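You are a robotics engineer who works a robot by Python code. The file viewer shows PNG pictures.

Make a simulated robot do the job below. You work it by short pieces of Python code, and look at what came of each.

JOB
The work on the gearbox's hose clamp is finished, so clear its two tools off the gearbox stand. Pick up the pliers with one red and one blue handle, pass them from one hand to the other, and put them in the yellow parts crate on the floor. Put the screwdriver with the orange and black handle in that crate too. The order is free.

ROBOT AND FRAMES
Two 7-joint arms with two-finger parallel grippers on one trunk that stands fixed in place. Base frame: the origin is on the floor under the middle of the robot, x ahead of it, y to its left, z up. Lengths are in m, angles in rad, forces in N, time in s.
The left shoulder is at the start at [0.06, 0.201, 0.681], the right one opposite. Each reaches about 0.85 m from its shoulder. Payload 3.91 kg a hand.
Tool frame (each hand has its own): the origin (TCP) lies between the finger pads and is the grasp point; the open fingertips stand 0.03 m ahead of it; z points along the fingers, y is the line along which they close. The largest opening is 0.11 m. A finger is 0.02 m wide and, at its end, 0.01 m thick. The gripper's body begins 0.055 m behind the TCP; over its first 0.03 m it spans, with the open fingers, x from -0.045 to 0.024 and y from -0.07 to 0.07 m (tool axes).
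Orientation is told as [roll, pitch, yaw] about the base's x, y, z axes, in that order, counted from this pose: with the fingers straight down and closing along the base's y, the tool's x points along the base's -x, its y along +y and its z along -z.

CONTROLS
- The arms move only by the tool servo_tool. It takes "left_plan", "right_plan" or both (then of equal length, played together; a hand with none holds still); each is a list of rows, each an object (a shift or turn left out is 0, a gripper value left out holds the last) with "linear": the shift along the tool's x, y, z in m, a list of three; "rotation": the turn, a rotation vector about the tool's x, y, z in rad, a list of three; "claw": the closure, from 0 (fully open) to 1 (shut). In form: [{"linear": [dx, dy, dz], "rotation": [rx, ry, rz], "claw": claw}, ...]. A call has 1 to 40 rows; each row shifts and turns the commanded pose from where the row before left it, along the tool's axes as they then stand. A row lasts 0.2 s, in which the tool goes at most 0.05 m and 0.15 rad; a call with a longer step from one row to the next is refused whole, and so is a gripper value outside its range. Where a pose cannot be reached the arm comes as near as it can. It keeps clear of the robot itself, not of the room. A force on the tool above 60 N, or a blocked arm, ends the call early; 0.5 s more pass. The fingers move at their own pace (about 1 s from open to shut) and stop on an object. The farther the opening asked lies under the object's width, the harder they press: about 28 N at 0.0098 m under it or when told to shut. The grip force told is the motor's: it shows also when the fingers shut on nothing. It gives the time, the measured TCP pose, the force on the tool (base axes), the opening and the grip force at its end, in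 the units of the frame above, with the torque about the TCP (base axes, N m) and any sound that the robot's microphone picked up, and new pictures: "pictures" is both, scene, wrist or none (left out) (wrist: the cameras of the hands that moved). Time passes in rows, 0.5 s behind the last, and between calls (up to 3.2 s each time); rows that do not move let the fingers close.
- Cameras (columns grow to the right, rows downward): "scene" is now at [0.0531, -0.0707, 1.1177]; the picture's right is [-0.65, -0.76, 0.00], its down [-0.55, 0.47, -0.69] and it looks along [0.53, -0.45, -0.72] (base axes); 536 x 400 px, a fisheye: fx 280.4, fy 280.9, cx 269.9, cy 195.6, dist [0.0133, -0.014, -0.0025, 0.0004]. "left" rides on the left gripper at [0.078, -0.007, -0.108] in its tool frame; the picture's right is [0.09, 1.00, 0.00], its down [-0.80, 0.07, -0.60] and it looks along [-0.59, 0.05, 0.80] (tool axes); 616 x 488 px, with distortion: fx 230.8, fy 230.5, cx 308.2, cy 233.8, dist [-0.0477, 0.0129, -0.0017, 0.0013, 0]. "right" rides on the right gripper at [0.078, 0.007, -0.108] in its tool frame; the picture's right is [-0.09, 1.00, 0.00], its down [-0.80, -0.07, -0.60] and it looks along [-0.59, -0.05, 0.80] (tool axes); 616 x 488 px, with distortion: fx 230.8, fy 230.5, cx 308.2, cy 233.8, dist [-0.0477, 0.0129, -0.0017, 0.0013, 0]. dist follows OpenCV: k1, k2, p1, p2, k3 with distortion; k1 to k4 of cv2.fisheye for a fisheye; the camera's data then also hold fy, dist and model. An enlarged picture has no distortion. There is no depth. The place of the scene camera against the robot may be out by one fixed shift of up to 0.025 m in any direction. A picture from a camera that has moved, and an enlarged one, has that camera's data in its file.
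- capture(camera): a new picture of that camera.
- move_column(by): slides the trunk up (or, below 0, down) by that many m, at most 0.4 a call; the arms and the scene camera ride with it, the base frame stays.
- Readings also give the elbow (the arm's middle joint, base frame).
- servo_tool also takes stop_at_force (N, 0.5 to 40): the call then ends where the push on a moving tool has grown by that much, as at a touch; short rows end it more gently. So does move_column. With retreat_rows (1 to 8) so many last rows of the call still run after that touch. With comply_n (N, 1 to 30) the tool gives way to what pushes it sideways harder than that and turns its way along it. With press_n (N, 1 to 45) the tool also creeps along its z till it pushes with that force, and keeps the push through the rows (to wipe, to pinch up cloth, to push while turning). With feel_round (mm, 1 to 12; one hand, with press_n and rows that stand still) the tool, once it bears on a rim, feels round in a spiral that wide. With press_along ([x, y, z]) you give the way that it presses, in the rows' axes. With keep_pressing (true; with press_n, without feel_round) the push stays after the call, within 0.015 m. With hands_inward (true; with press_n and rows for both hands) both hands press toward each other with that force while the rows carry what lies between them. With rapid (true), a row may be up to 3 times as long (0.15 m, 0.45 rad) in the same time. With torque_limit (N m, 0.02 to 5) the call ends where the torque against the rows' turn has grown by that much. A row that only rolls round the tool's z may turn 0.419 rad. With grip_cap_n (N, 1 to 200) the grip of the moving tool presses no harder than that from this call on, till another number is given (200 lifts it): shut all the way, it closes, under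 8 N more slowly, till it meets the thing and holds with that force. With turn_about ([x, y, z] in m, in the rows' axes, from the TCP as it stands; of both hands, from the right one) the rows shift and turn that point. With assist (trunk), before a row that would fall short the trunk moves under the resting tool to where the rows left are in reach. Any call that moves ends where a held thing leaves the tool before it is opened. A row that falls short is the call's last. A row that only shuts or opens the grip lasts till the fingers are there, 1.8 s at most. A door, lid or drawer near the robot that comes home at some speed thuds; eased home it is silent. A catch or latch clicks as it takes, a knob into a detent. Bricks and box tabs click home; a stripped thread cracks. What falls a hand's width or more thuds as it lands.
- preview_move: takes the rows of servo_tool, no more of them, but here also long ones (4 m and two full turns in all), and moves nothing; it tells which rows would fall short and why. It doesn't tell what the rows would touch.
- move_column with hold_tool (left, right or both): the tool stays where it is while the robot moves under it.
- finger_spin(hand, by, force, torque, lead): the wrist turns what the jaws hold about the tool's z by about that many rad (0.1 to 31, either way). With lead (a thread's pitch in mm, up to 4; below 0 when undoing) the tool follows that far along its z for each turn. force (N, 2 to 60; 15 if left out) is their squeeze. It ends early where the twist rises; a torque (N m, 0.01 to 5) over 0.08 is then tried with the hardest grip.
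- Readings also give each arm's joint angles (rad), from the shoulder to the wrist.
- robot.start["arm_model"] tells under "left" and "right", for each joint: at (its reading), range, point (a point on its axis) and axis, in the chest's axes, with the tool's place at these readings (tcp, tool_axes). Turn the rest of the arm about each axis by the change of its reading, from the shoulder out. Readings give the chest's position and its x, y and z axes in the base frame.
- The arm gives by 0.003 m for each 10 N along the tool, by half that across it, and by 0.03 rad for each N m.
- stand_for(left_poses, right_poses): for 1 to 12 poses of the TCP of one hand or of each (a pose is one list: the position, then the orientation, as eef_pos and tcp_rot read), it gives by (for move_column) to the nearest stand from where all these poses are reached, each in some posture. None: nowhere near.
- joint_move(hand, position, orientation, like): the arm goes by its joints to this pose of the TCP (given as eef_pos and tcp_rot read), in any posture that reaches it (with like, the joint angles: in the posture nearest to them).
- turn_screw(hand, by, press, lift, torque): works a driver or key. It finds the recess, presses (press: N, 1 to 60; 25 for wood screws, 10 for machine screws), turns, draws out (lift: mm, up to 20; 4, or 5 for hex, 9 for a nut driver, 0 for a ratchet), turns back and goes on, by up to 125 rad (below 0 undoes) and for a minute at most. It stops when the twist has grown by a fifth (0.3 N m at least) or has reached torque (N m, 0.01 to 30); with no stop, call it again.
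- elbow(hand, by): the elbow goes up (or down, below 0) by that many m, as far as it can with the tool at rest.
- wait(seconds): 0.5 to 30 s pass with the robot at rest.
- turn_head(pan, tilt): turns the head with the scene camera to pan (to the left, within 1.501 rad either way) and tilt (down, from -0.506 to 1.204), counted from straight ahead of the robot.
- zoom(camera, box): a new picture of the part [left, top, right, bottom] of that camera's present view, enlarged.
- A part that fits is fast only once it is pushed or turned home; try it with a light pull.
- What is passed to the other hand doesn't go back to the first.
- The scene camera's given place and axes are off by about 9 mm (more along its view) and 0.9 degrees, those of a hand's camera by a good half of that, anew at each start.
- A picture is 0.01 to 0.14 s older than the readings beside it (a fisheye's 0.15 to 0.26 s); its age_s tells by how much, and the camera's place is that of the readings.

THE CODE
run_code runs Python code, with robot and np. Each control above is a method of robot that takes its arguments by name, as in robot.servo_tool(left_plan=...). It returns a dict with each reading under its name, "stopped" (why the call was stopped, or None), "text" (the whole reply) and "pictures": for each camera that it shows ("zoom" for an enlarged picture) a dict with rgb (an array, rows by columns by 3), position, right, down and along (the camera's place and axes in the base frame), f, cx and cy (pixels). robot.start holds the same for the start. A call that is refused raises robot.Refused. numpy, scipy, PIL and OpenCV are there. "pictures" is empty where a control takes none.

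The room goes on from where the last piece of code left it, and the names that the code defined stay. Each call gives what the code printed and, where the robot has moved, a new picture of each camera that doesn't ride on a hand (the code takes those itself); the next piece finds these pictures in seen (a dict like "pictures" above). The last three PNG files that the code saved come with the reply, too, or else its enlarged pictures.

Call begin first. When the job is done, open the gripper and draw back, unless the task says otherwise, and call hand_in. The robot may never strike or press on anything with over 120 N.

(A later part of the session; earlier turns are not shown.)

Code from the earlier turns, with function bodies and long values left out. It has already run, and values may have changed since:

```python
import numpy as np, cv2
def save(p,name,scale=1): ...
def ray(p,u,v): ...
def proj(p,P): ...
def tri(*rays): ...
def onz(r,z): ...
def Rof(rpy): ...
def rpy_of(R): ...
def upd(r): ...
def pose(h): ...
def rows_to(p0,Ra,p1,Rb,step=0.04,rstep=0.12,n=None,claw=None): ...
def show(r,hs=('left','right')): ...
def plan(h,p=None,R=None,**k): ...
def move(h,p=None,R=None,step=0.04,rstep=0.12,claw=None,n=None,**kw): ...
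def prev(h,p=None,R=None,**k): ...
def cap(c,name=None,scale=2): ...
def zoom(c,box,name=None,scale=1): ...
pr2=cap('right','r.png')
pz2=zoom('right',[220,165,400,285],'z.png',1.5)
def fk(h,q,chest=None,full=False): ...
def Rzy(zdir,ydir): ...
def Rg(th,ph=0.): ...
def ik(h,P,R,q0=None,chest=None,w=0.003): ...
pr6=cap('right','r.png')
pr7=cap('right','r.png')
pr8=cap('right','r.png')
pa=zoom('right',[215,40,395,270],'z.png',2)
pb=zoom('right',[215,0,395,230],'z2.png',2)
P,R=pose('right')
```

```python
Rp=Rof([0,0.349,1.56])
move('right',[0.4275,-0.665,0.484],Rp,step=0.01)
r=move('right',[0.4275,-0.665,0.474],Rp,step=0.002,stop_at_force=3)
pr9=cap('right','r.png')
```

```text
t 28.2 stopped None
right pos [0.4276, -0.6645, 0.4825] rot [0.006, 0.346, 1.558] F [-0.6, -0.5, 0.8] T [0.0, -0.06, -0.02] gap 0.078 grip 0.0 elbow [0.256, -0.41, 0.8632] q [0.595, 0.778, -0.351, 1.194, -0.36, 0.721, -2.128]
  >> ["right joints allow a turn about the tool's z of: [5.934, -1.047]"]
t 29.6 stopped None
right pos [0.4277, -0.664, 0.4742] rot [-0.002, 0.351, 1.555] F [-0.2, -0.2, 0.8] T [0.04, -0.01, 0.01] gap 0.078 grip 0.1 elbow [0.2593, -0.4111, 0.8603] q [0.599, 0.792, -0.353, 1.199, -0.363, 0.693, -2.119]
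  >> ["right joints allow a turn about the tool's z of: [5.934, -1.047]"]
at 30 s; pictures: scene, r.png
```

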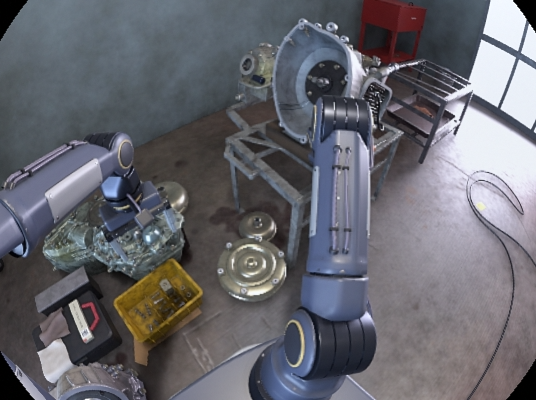

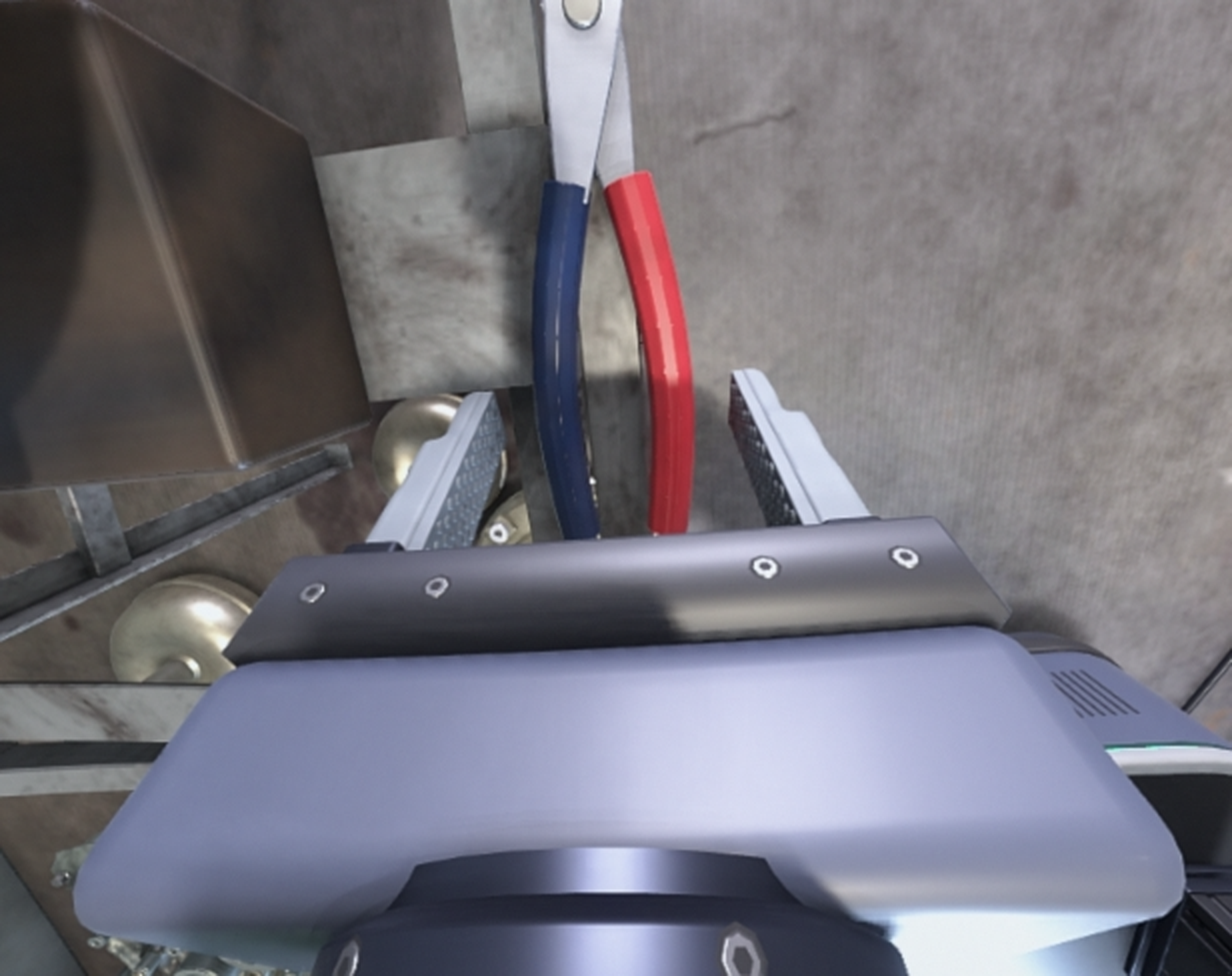

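```python
def grip(h,c,n=1,**kw):
    r=upd(robot.servo_tool(**{h+'_plan':[{'claw':c}]*n},**kw)); show(r,(h,)); return r
grip('right',0.48)
grip('right',1.0,n=3,grip_cap_n=7)
save(cap('right'),'r0.png',1.5)
grip('right',1.0,n=4,grip_cap_n=200)
pr10=cap('right','r.png')
```

```text
t 30.4 stopped None
right pos [0.4275, -0.6637, 0.4746] rot [-0.008, 0.349, 1.554] F [-0.5, -0.2, 0.5] T [0.0, 0.01, 0.0] gap 0.0573 grip 0.1 elbow [0.2571, -0.4101, 0.8584] q [0.6, 0.789, -0.349, 1.203, -0.36, 0.689, -2.121]
  >> ["right joints allow a turn about the tool's z of: [5.934, -1.047]"]
t 31.8 stopped None
right pos [0.4272, -0.6639, 0.4743] rot [-0.006, 0.354, 1.556] F [-1.6, 1.0, 1.2] T [-0.01, 0.06, -0.03] gap 0.051 grip 7.5 elbow [0.2571, -0.4101, 0.8584] q [0.6, 0.789, -0.351, 1.204, -0.361, 0.686, -2.119]
  >> ["right joints allow a turn about the tool's z of: [5.934, -1.047]"]
t 32.7 stopped None
right pos [0.4274, -0.6649, 0.4755] rot [-0.006, 0.352, 1.558] F [-0.1, 1.0, 1.4] T [0.05, -0.03, 0.01] gap 0.0505 grip 26.9 elbow [0.2571, -0.4101, 0.8584] q [0.599, 0.789, -0.353, 1.204, -0.363, 0.688, -2.119]
  >> ["right joints allow a turn about the tool's z of: [5.934, -1.047]"]
at 33 s; pictures: scene, r0.png, r.png
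```

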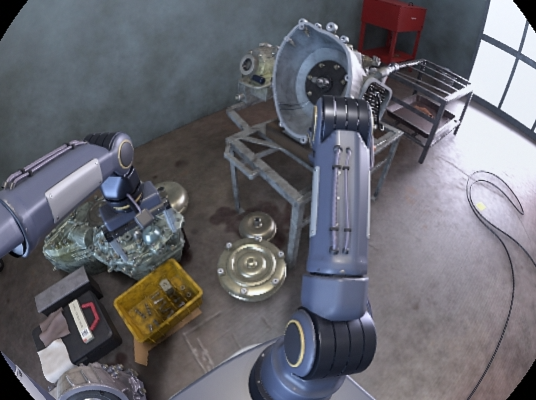

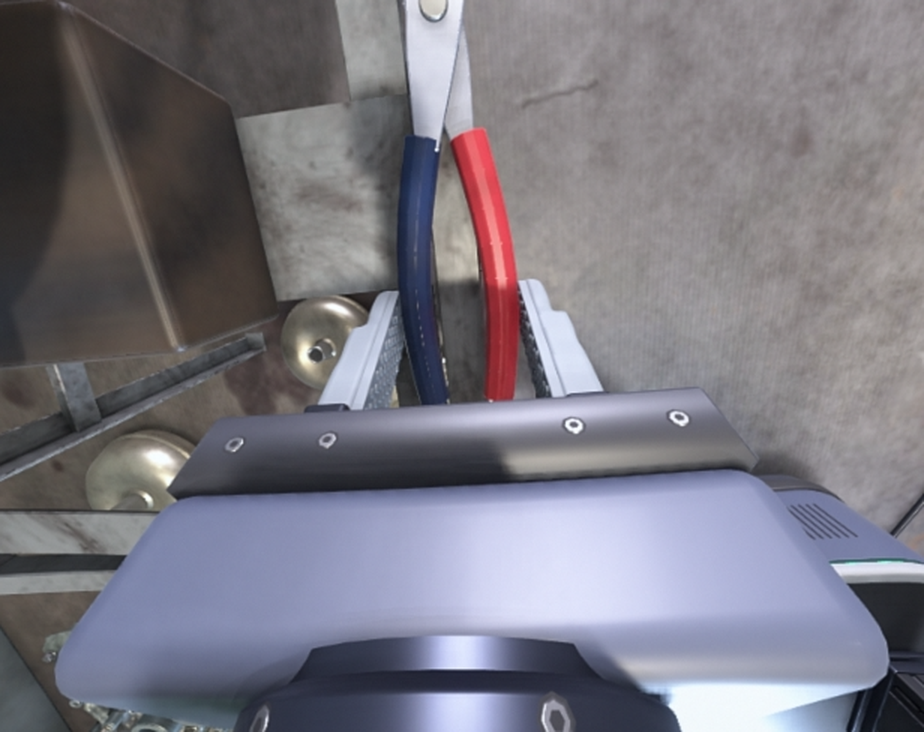

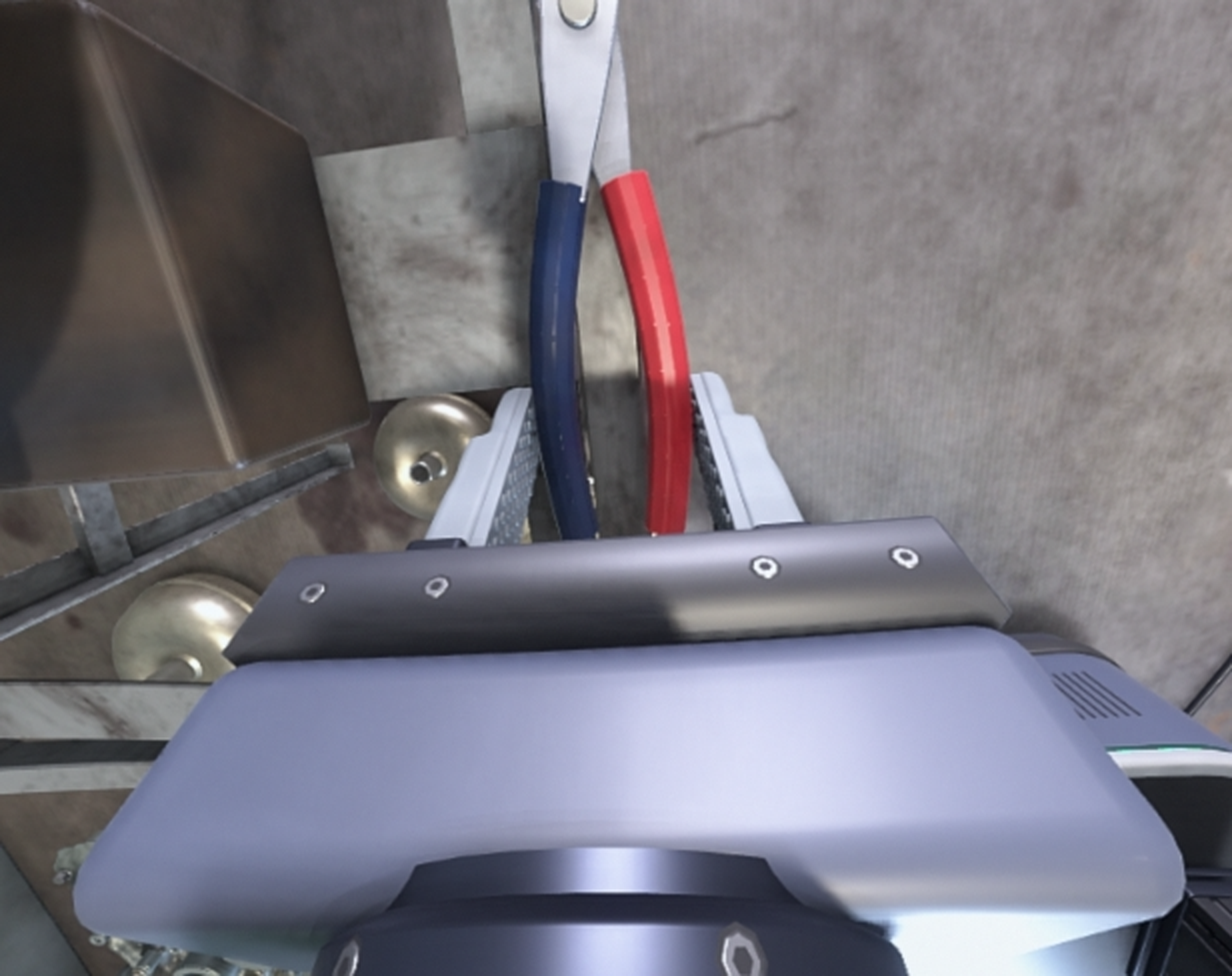

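```python
pza=zoom('right',[245,165,365,260],'z.png',1.5)
P,R=pose('right'); Pgrasp,Rgrasp=P.copy(),R.copy()
move('right',P+[0,0,0.012],R,step=0.002)
r=upd(robot.wait(seconds=1.5));show(r,('right',))
pr11=cap('right','r.png')
```

```text
t 34.2 stopped None
right pos [0.4276, -0.6645, 0.4872] rot [-0.006, 0.35, 1.556] F [0.4, 0.2, -2.1] T [0.01, 0.02, 0.01] gap 0.0505 grip 26.7 elbow [0.2563, -0.4088, 0.8644] q [0.593, 0.764, -0.347, 1.204, -0.363, 0.712, -2.126]
  >> ["right joints allow a turn about the tool's z of: [5.934, -1.047]"]
t 35.7 stopped None
right pos [0.4275, -0.6645, 0.4869] rot [-0.006, 0.351, 1.557] F [0.0, -0.3, -2.0] T [-0.01, 0.01, -0.01] gap 0.0505 grip 26.8 elbow [0.2563, -0.4088, 0.8644] q [0.593, 0.766, -0.349, 1.204, -0.363, 0.71, -2.124]
at 36 s; pictures: scene, z.png, r.png
```

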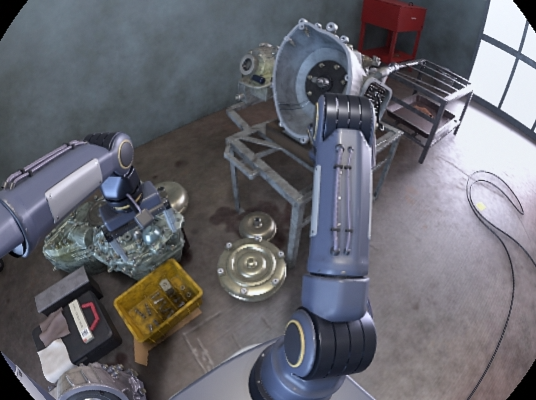

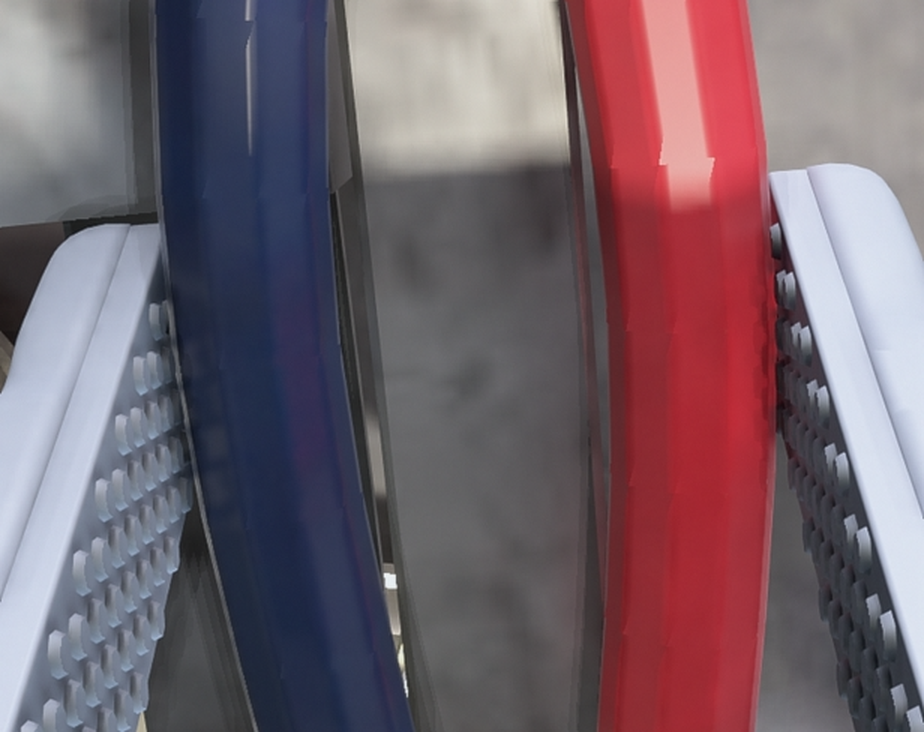

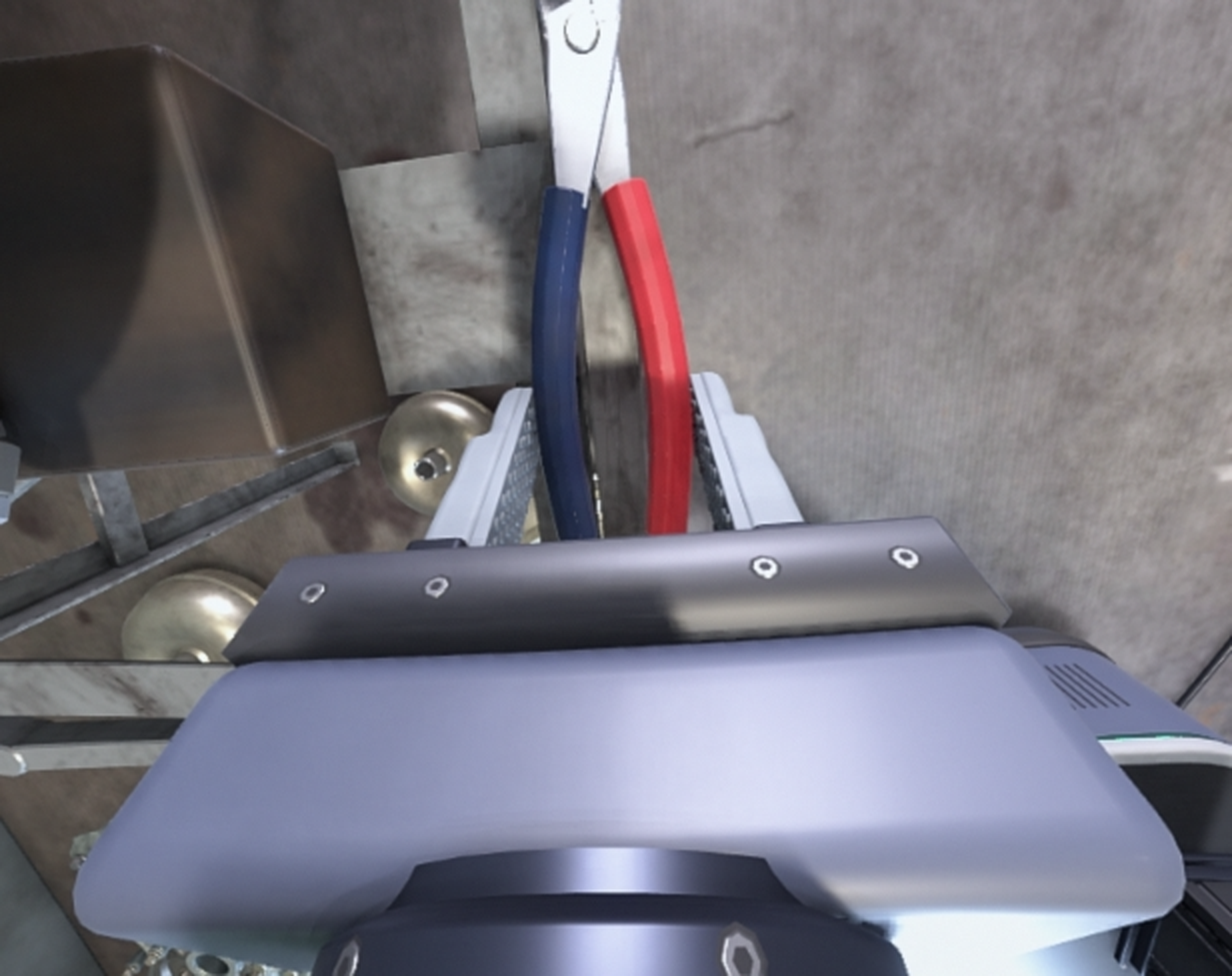

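```python
P,R=pose('right')
move('right',[0.4285,-0.6345,0.483],R,step=0.004)
move('right',[0.4285,-0.6345,0.4745],R,step=0.0015,stop_at_force=4)
r=upd(robot.wait(seconds=1));show(r,('right',))
pr12=cap('right','r.png')
```

```text
t 37.6 stopped None
right pos [0.4289, -0.6358, 0.4824] rot [-0.006, 0.352, 1.556] F [0.3, -0.3, 0.0] T [-0.01, -0.02, -0.01] gap 0.0505 grip 26.8 elbow [0.2573, -0.3951, 0.876] q [0.522, 0.74, -0.382, 1.309, -0.396, 0.663, -2.046]
  >> ["right joints allow a turn about the tool's z of: [5.934, -1.222]"]
t 39.1 stopped None
right pos [0.429, -0.6324, 0.4763] rot [-0.006, 0.353, 1.556] F [0.0, 0.1, -1.0] T [-0.01, 0.02, -0.02] gap 0.0505 grip 26.6 elbow [0.2588, -0.3956, 0.8736] q [0.52, 0.752, -0.386, 1.316, -0.4, 0.646, -2.033]
  >> ["right joints allow a turn about the tool's z of: [5.934, -1.222]"]
t 40.1 stopped None
right pos [0.429, -0.6322, 0.4759] rot [-0.002, 0.351, 1.556] F [1.0, -0.8, 1.5] T [-0.03, 0.04, 0.02] gap 0.0505 grip 26.2 elbow [0.2614, -0.3954, 0.8743] q [0.522, 0.752, -0.386, 1.318, -0.4, 0.644, -2.033]
at 40 s; pictures: scene, r.png
```

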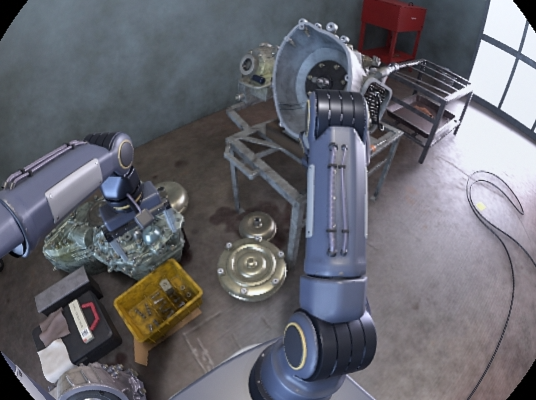

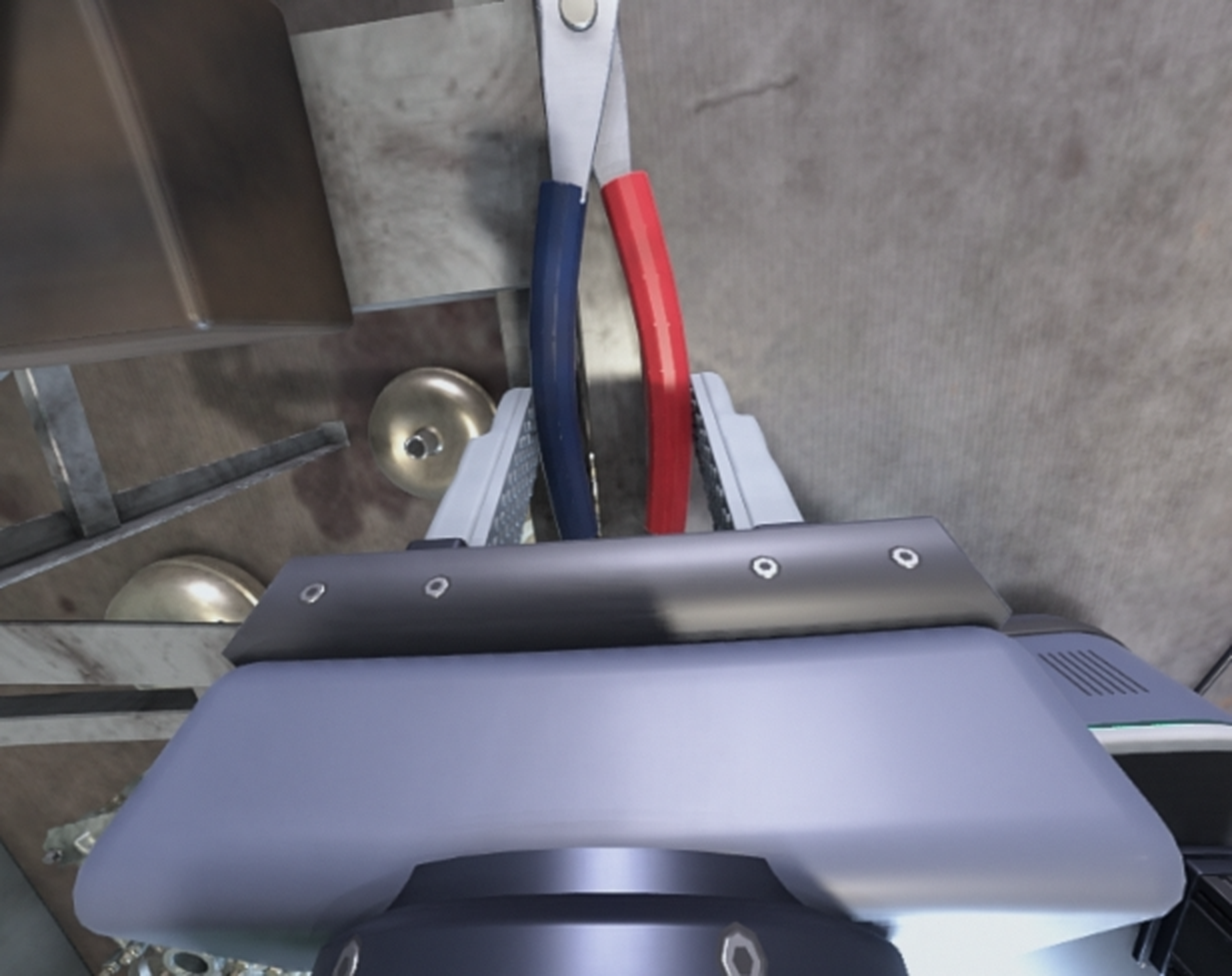

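```python
grip('right',0.50,n=2)
grip('right',0.45,n=1)
P,R=pose('right')
move('right',P+[0,-0.011,0],R,step=0.004,stop_at_force=3)
P,R=pose('right')
move('right',P+[0,0,-0.014],R,step=0.0015,stop_at_force=3)
pr13=cap('right','r.png')
```

```text
t 40.9 stopped None
right pos [0.4284, -0.6338, 0.4744] rot [0.0, 0.35, 1.556] F [-0.4, 0.0, 0.3] T [0.03, 0.03, 0.0] gap 0.0544 grip 0.1 elbow [0.2614, -0.3954, 0.8743] q [0.522, 0.752, -0.386, 1.318, -0.4, 0.644, -2.035]
  >> ["right joints allow a turn about the tool's z of: [5.934, -1.222]"]
t 41.5 stopped None
right pos [0.4285, -0.634, 0.4746] rot [-0.005, 0.348, 1.557] F [-1.4, 0.6, -0.3] T [0.02, 0.01, -0.01] gap 0.0607 grip 0.1 elbow [0.2614, -0.3954, 0.8743] q [0.524, 0.754, -0.384, 1.316, -0.4, 0.648, -2.037]
  >> ["right joints allow a turn about the tool's z of: [5.934, -1.222]"]
t 42.5 stopped None
right pos [0.429, -0.6435, 0.4742] rot [-0.003, 0.348, 1.557] F [-0.7, -0.4, -1.2] T [0.02, -0.01, -0.02] gap 0.0607 grip 0.0 elbow [0.2593, -0.4, 0.8688] q [0.552, 0.764, -0.37, 1.279, -0.391, 0.661, -2.063]
  >> ["right joints allow a turn about the tool's z of: [5.934, -1.222]"]
t 44.0 stopped stopped in row 5 (right hand): the force on the tool changed by as much as was asked; the commanded pose now lies on the row's line, as far along as the tool got
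right pos [0.4277, -0.6441, 0.4711] rot [-0.006, 0.352, 1.556] F [0.2, -0.1, 1.7] T [-0.01, -0.01, -0.01] gap 0.0607 grip 0.2 elbow [0.262, -0.4007, 0.867] q [0.553, 0.77, -0.368, 1.279, -0.391, 0.654, -2.059]
  >> ["right joints allow a turn about the tool's z of: [5.934, -1.222]", "stopped in row 5 (right hand): the force on the tool changed by as much as was asked; the commanded pose now lies on the row's line, as far along as the tool got"]
at 44 s; pictures: scene, r.png
```

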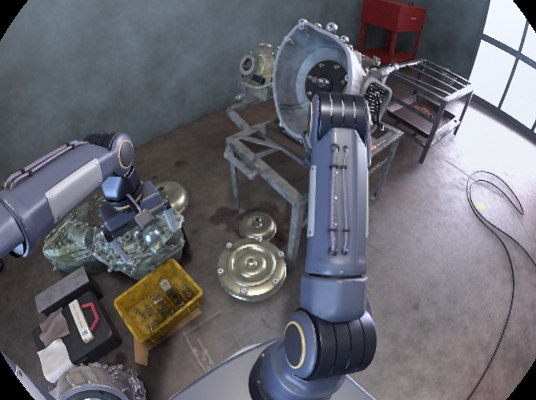

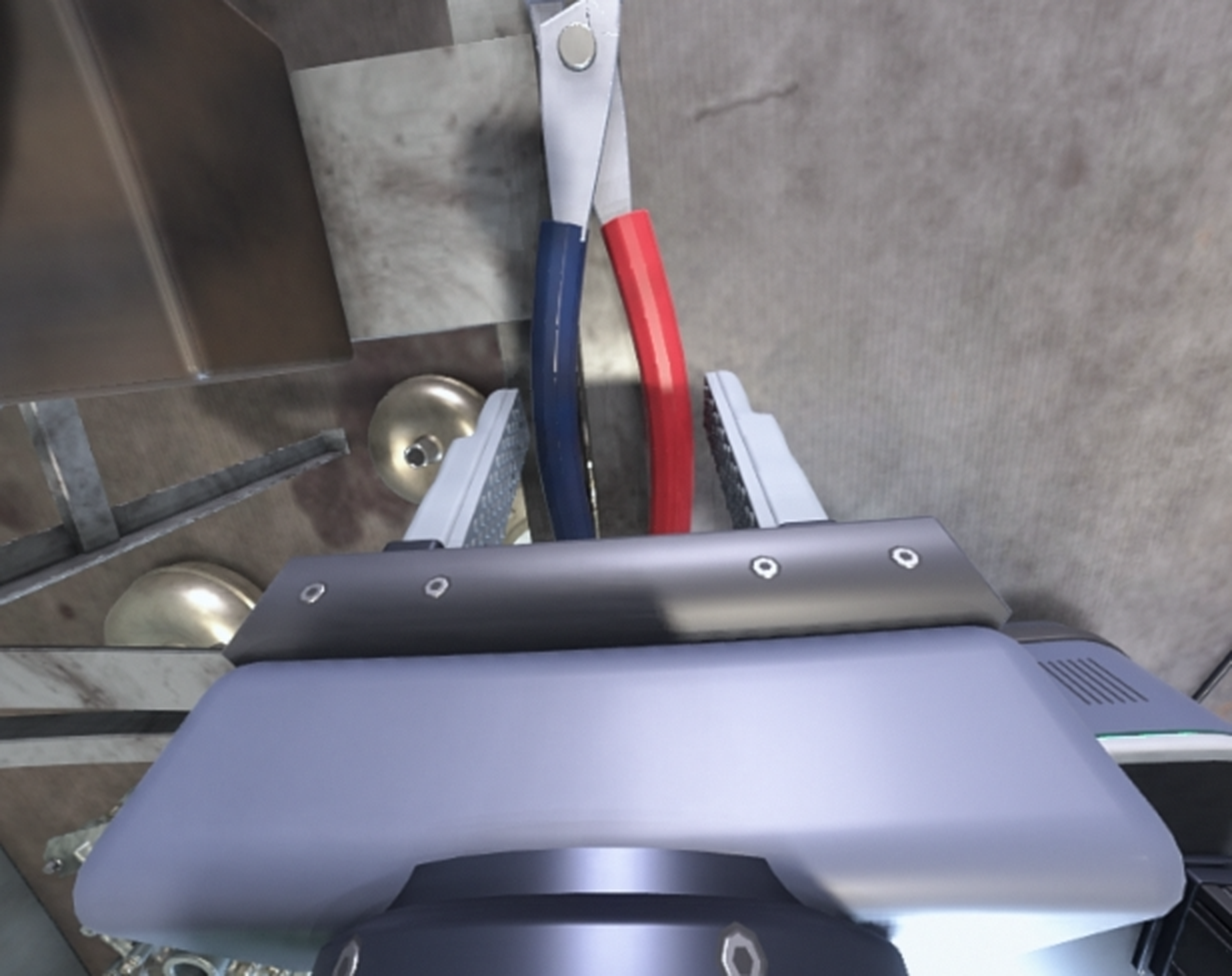

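```python
Rp2=Rof([0,0.07,1.553])
P,R=pose('right')
move('right',P+[0,0,0.003],R)
move('right',[0.4283,-0.649,0.475],Rp2,rstep=0.04,stop_at_force=4)
move('right',[0.4283,-0.649,0.467],Rp2,step=0.0015,stop_at_force=3)
P,R=pose('right')
move('right',P+[0,0,0.001],R)
pr14=cap('right','r.png')
```

```text
t 44.4 stopped None
right pos [0.4276, -0.6425, 0.4744] rot [-0.004, 0.348, 1.556] F [-1.1, -0.5, 0.3] T [-0.02, -0.01, 0.0] gap 0.0607 grip 0.0 elbow [0.2596, -0.399, 0.8681] q [0.552, 0.764, -0.368, 1.281, -0.391, 0.66, -2.061]
  >> ["right joints allow a turn about the tool's z of: [5.934, -1.222]"]
t 46.2 stopped None
right pos [0.4295, -0.6506, 0.475] rot [-0.002, 0.069, 1.557] F [-0.2, 0.4, 0.2] T [-0.01, 0.01, 0.02] gap 0.0607 grip 0.0 elbow [0.2407, -0.442, 0.8411] q [0.766, 0.824, -0.15, 1.014, -0.19, 0.995, -2.33]
  >> ["right joints allow a turn about the tool's z of: [5.934, -0.873]"]
t 47.9 stopped stopped in row 6 (right hand): the force on the tool changed by as much as was asked; the commanded pose now lies on the row's line, as far along as the tool got
right pos [0.4282, -0.6495, 0.4704] rot [-0.004, 0.069, 1.557] F [0.3, -0.1, 0.5] T [0.02, -0.03, -0.05] gap 0.0607 grip 0.1 elbow [0.2395, -0.4417, 0.837] q [0.768, 0.826, -0.15, 1.028, -0.19, 0.979, -2.328]
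  >> ["right joints allow a turn about the tool's z of: [5.934, -0.873]", "stopped in row 6 (right hand): the force on the tool changed by as much as was asked; the commanded pose now lies on the row's line, as far along as the tool got"]
t 48.4 stopped None
right pos [0.4284, -0.6485, 0.4716] rot [-0.003, 0.066, 1.555] F [0.4, 0.4, 1.4] T [0.01, -0.01, 0.0] gap 0.0607 grip 0.0 elbow [0.2395, -0.4417, 0.837] q [0.766, 0.827, -0.15, 1.021, -0.19, 0.984, -2.327]
  >> ["right joints allow a turn about the tool's z of: [5.934, -0.873]"]
at 48 s; pictures: scene, r.png
```

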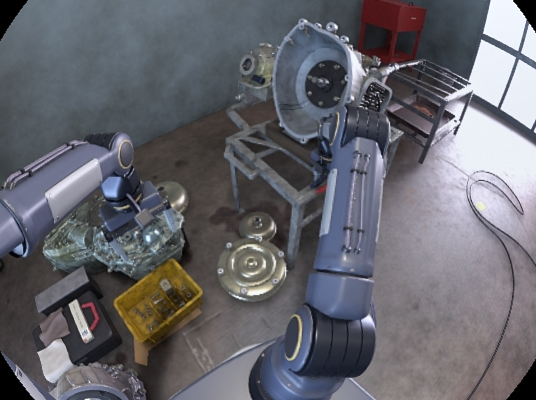

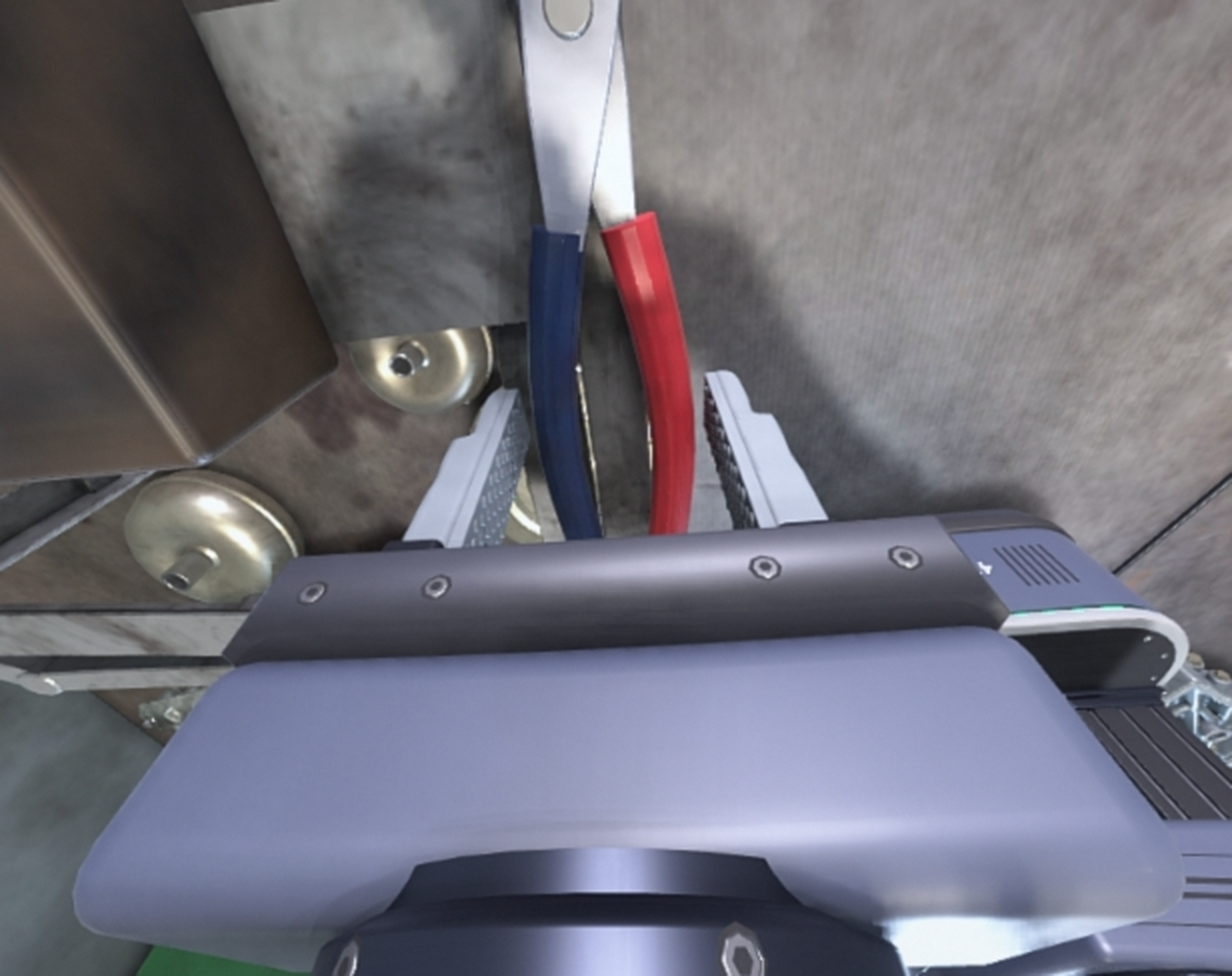

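```python
grip('right',1.0,n=3,grip_cap_n=7)
grip('right',1.0,n=4,grip_cap_n=200)
pza=zoom('right',[245,165,365,260],'z.png',1.5)
P,R=pose('right'); Pgrasp,Rgrasp=P.copy(),R.copy()
move('right',P+[0,0.01,0.03],R,step=0.003)
r=upd(robot.wait(seconds=1.5));show(r,('right',))
pr15=cap('right','r.png')
```

```text
t 50.2 stopped None
right pos [0.4281, -0.6484, 0.4719] rot [0.003, 0.072, 1.557] F [0.5, 0.1, 0.6] T [0.0, -0.03, 0.04] gap 0.0508 grip 6.2 elbow [0.2415, -0.4389, 0.8375] q [0.761, 0.827, -0.155, 1.023, -0.197, 0.983, -2.32]
  >> ["right joints allow a turn about the tool's z of: [5.934, -0.873]"]
t 51.1 stopped None
right pos [0.428, -0.6484, 0.4718] rot [0.001, 0.072, 1.557] F [1.2, 0.3, 0.6] T [0.0, -0.08, 0.02] gap 0.0504 grip 26.9 elbow [0.2415, -0.4389, 0.8375] q [0.761, 0.827, -0.154, 1.025, -0.195, 0.983, -2.321]
  >> ["right joints allow a turn about the tool's z of: [5.934, -0.873]"]
t 54.1 stopped stopped in row 11 (right hand): the held thing left the tool; the commanded pose is now the measured one
right pos [0.4285, -0.639, 0.5014] rot [0.002, 0.072, 1.556] F [-0.1, 0.2, -0.9] T [-0.01, -0.01, 0.0] gap 0.0 grip 20.8 elbow [0.2355, -0.43, 0.8593] q [0.731, 0.759, -0.157, 1.061, -0.206, 1.021, -2.306]
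  >> ["right joints allow a turn about the tool's z of: [5.934, -0.873]", 'heard: thud', 'stopped in row 11 (right hand): the held thing left the tool; the commanded pose is now the measured one']
t 55.6 stopped None
right pos [0.4285, -0.639, 0.5013] rot [0.002, 0.07, 1.556] F [0.0, -0.2, 0.0] T [0.0, 0.03, 0.01] gap 0.0 grip 21.2 elbow [0.2355, -0.43, 0.8593] q [0.731, 0.759, -0.157, 1.061, -0.206, 1.021, -2.306]
at 56 s; pictures: scene, z.png, r.png
```

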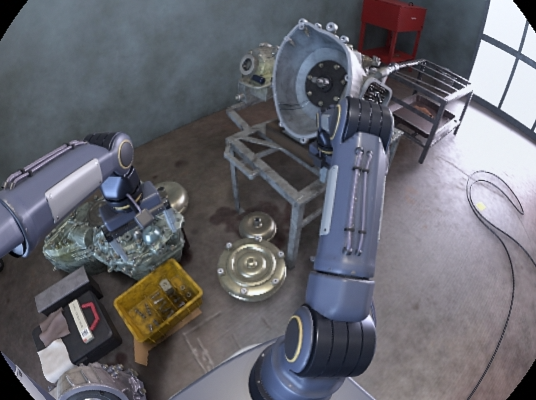

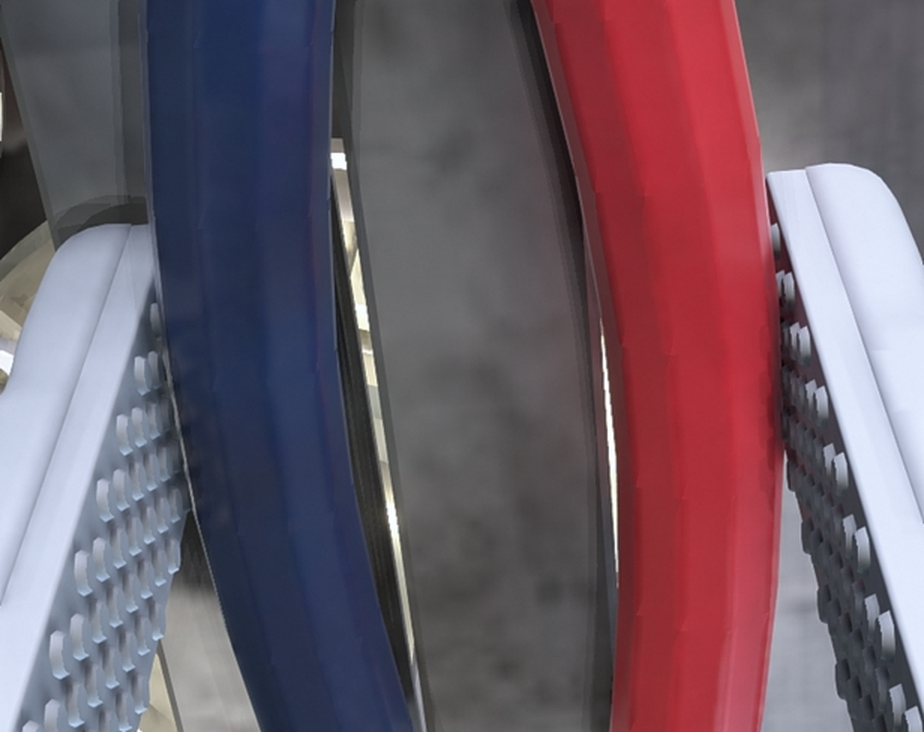

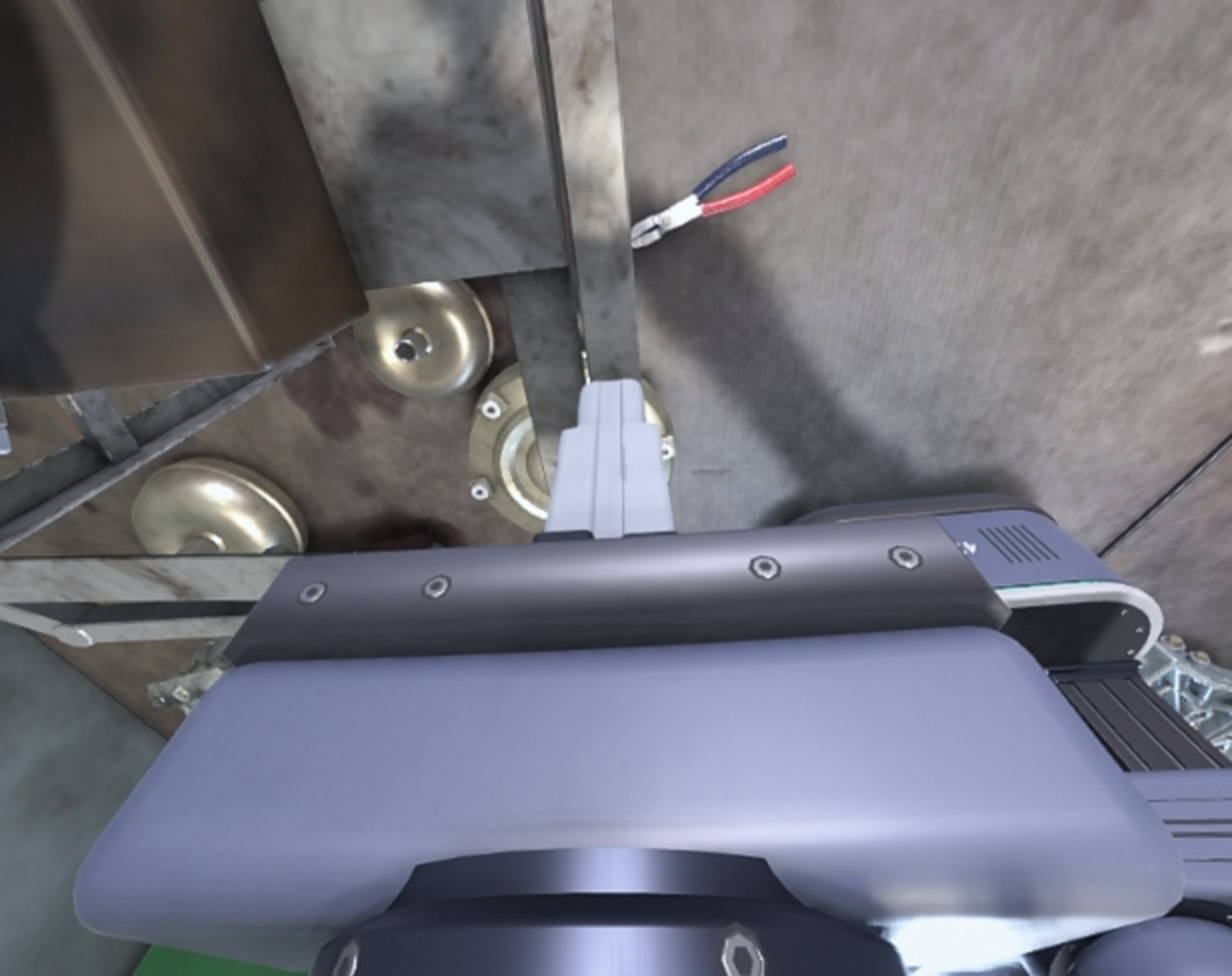

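```python
for n,a in [('tip',(632,239)),('pivot',(666,219)),('neck',(698,203)),('blue end',(786,141)),('red end',(793,171))]:
    print(n,onz(ray(pr15,a[0]/2,a[1]/2),0.007))
P,R=pose('right')
move('right',P+[0,0.02,0.04],R,claw=0.4)
move('right',[0.28,-0.62,0.54],Rg(20))
pr16=cap('right','r.png')
```

```text
tip [ 0.4094 -0.6466  0.007 ]
pivot [ 0.368  -0.6641  0.007 ]
neck [ 0.3304 -0.6771  0.007 ]
blue end [ 0.2338 -0.7284  0.007 ]
red end [ 0.2236 -0.6992  0.007 ]
t 56.5 stopped None
right pos [0.4266, -0.6192, 0.5408] rot [0.002, 0.072, 1.558] F [-0.1, 0.5, 0.1] T [0.04, 0.01, 0.0] gap 0.0657 grip 0.1 elbow [0.2224, -0.4164, 0.887] q [0.679, 0.658, -0.162, 1.136, -0.225, 1.059, -2.269]
  >> ["right joints allow a turn about the tool's z of: [5.934, -0.873]"]
t 57.7 stopped None
right pos [0.2809, -0.6209, 0.5407] rot [-0.004, 0.346, 1.57] F [-1.4, 0.4, -0.5] T [-0.01, 0.02, 0.03] gap 0.0657 grip 0.0 elbow [0.1475, -0.3784, 0.958] q [0.674, 0.333, -0.351, 1.759, -0.52, 0.527, -2.162]
  >> ["right joints allow a turn about the tool's z of: [6.283, -1.047]"]
at 58 s; pictures: scene, r.png
```

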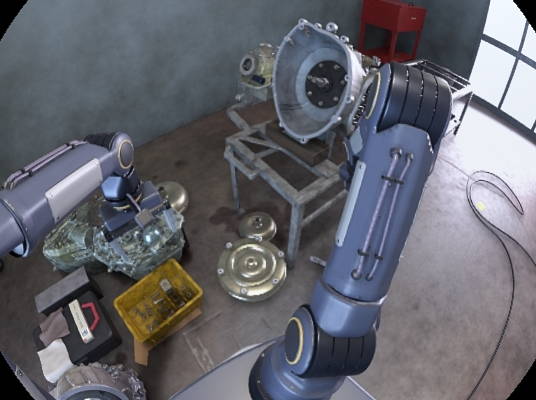

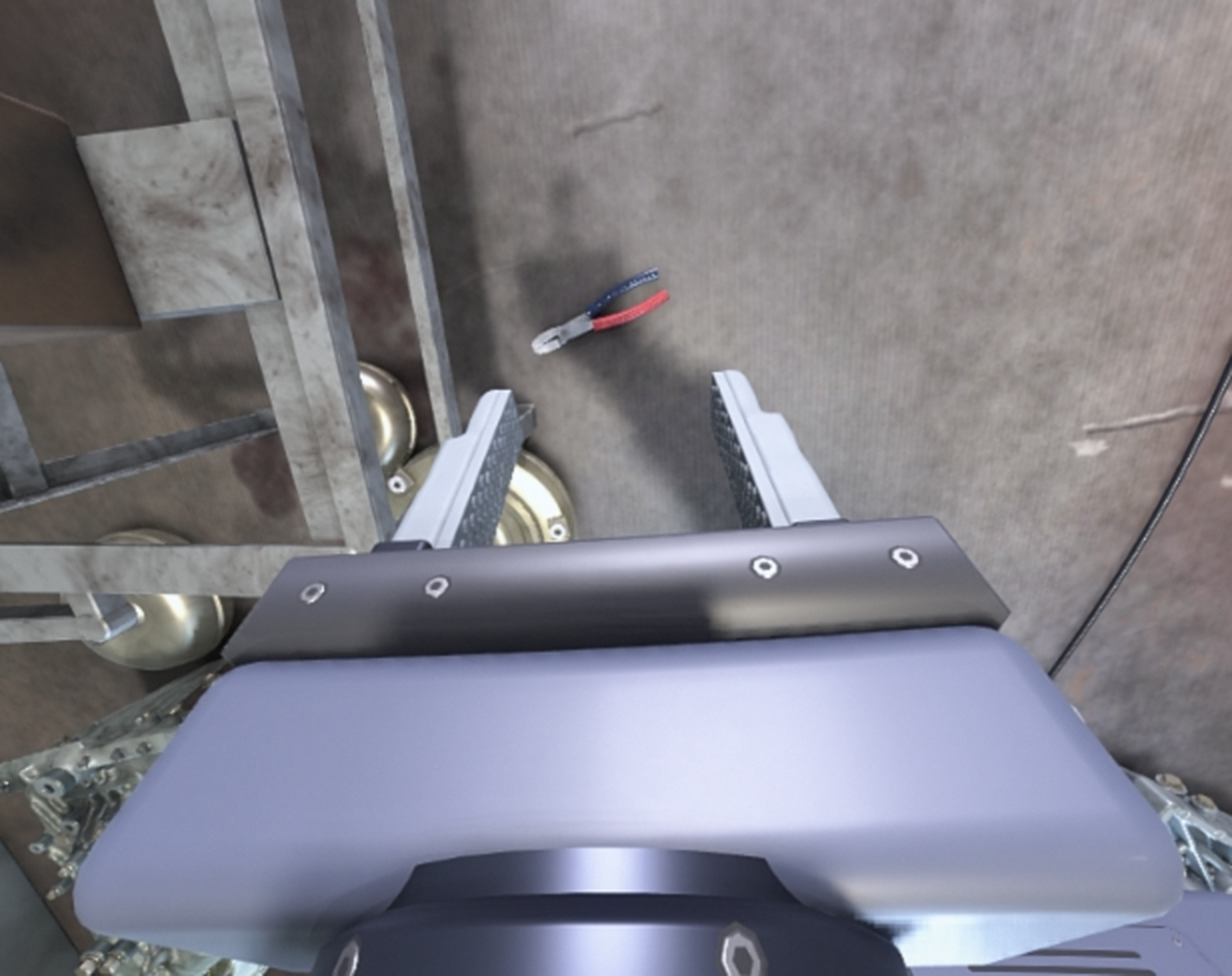

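```python
for n,a,b in [('tip',(632,239),(532,348)),('pivot',(666,219),(561,334)),('neck',(698,203),(590,319)),('blue end',(786,141),(658,273)),('red end',(793,171),(667,295))]:
    print(n,onz(ray(pr16,b[0]/2,b[1]/2),0.007),tri(ray(pr15,a[0]/2,a[1]/2),ray(pr16,b[0]/2,b[1]/2)))
print('low rail',[tri(ray(pr16,u/2,v/2),ray(pr2,710/2,352/2)) for u,v in [(450,430)]])
move('right',[0.27,-0.60,0.54],Rof([0,0,0.35]))
r=upd(robot.move_column(by=-0.125));show(r);print(r['chest position'],r['trunk travel left (down, up)'])
prev('right',[0.343,-0.672,0.032],Rof([-0.05,0,0.35]))
```

```text
tip [ 0.4169 -0.6445  0.007 ] (array([ 0.4106, -0.6471,  0.0321]), [0.0023, 0.0023])
pivot [ 0.3739 -0.6599  0.007 ] (array([ 0.3703, -0.6626,  0.0239]), [0.0029, 0.0029])
neck [ 0.3317 -0.6764  0.007 ] (array([ 0.3312, -0.6768,  0.0107]), [0.0005, 0.0005])
blue end [ 0.2354 -0.7276  0.007 ] (array([ 0.2355, -0.7277,  0.0119]), [0.0006, 0.0006])
red end [ 0.2249 -0.6988  0.007 ] (array([ 0.2251, -0.6989,  0.0112]), [0.0004, 0.0004])
low rail [(array([-7.2691, -3.8542, 18.3475]), [0.0074, 0.0074])]
t 60.3 stopped None
right pos [0.2707, -0.5993, 0.5388] rot [-0.001, 0.004, 0.35] F [0.3, 0.5, -0.2] T [-0.04, -0.04, -0.01] gap 0.0657 grip 0.0 elbow [0.157, -0.3868, 0.9458] q [0.714, 0.386, -0.419, 1.599, -0.016, 0.873, -1.422]
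  >> ["right joints allow a turn about the tool's z of: [5.236, -1.745]"]
t 62.4 stopped None
left pos [0.4381, -0.0787, 0.5361] rot [0.003, 0.001, -0.002] F [-0.7, 0.3, -0.5] T [-0.02, -0.02, -0.01] gap 0.1099 grip 0.1 elbow [0.2265, 0.1306, 0.8421] q [-0.773, 0.77, -0.098, 1.365, -0.209, 1.244, 0.785]
right pos [0.2704, -0.5998, 0.4155] rot [-0.001, 0.004, 0.35] F [0.7, -0.6, -0.5] T [-0.01, -0.01, -0.01] gap 0.0657 grip 0.1 elbow [0.1591, -0.3855, 0.8215] q [0.693, 0.391, -0.449, 1.599, 0.002, 0.873, -1.436]
[0.0004, -0.0008, 0.5563] [0.0, 0.59]
every row is in reach
at 62 s; pictures: scene
```

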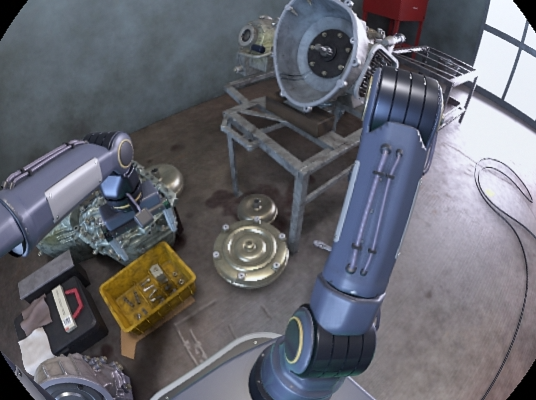

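```python
move('right',[0.28,-0.63,0.27],Rof([-0.04,-0.05,0.35]),step=0.025,stop_at_force=10)
pr17=cap('right','r0.png',1.5)
move('right',[0.31,-0.665,0.13],Rof([-0.04,-0.05,0.35]),step=0.02,stop_at_force=8)
pr18=cap('right','r.png')
```

```text
t 68.8 stopped None
right pos [0.2802, -0.6282, 0.2674] rot [-0.04, -0.05, 0.35] F [0.7, -1.0, 0.1] T [-0.02, 0.01, 0.04] gap 0.0657 grip 0.1 elbow [0.1979, -0.4582, 0.7273] q [0.929, 0.74, -0.291, 1.489, 0.164, 0.578, -1.592]
  >> ["right joints allow a turn about the tool's z of: [5.236, -2.269]"]
t 75.0 stopped None
right pos [0.3099, -0.6671, 0.1322] rot [-0.037, -0.051, 0.35] F [0.1, 1.4, -1.0] T [-0.01, 0.0, 0.03] gap 0.0657 grip 0.0 elbow [0.2232, -0.4995, 0.5908] q [1.021, 1.164, -0.234, 1.051, 0.18, 0.585, -1.569]
  >> ["right joints allow a turn about the tool's z of: [5.061, -1.92]"]
at 75 s; pictures: scene, r0.png, r.png
```

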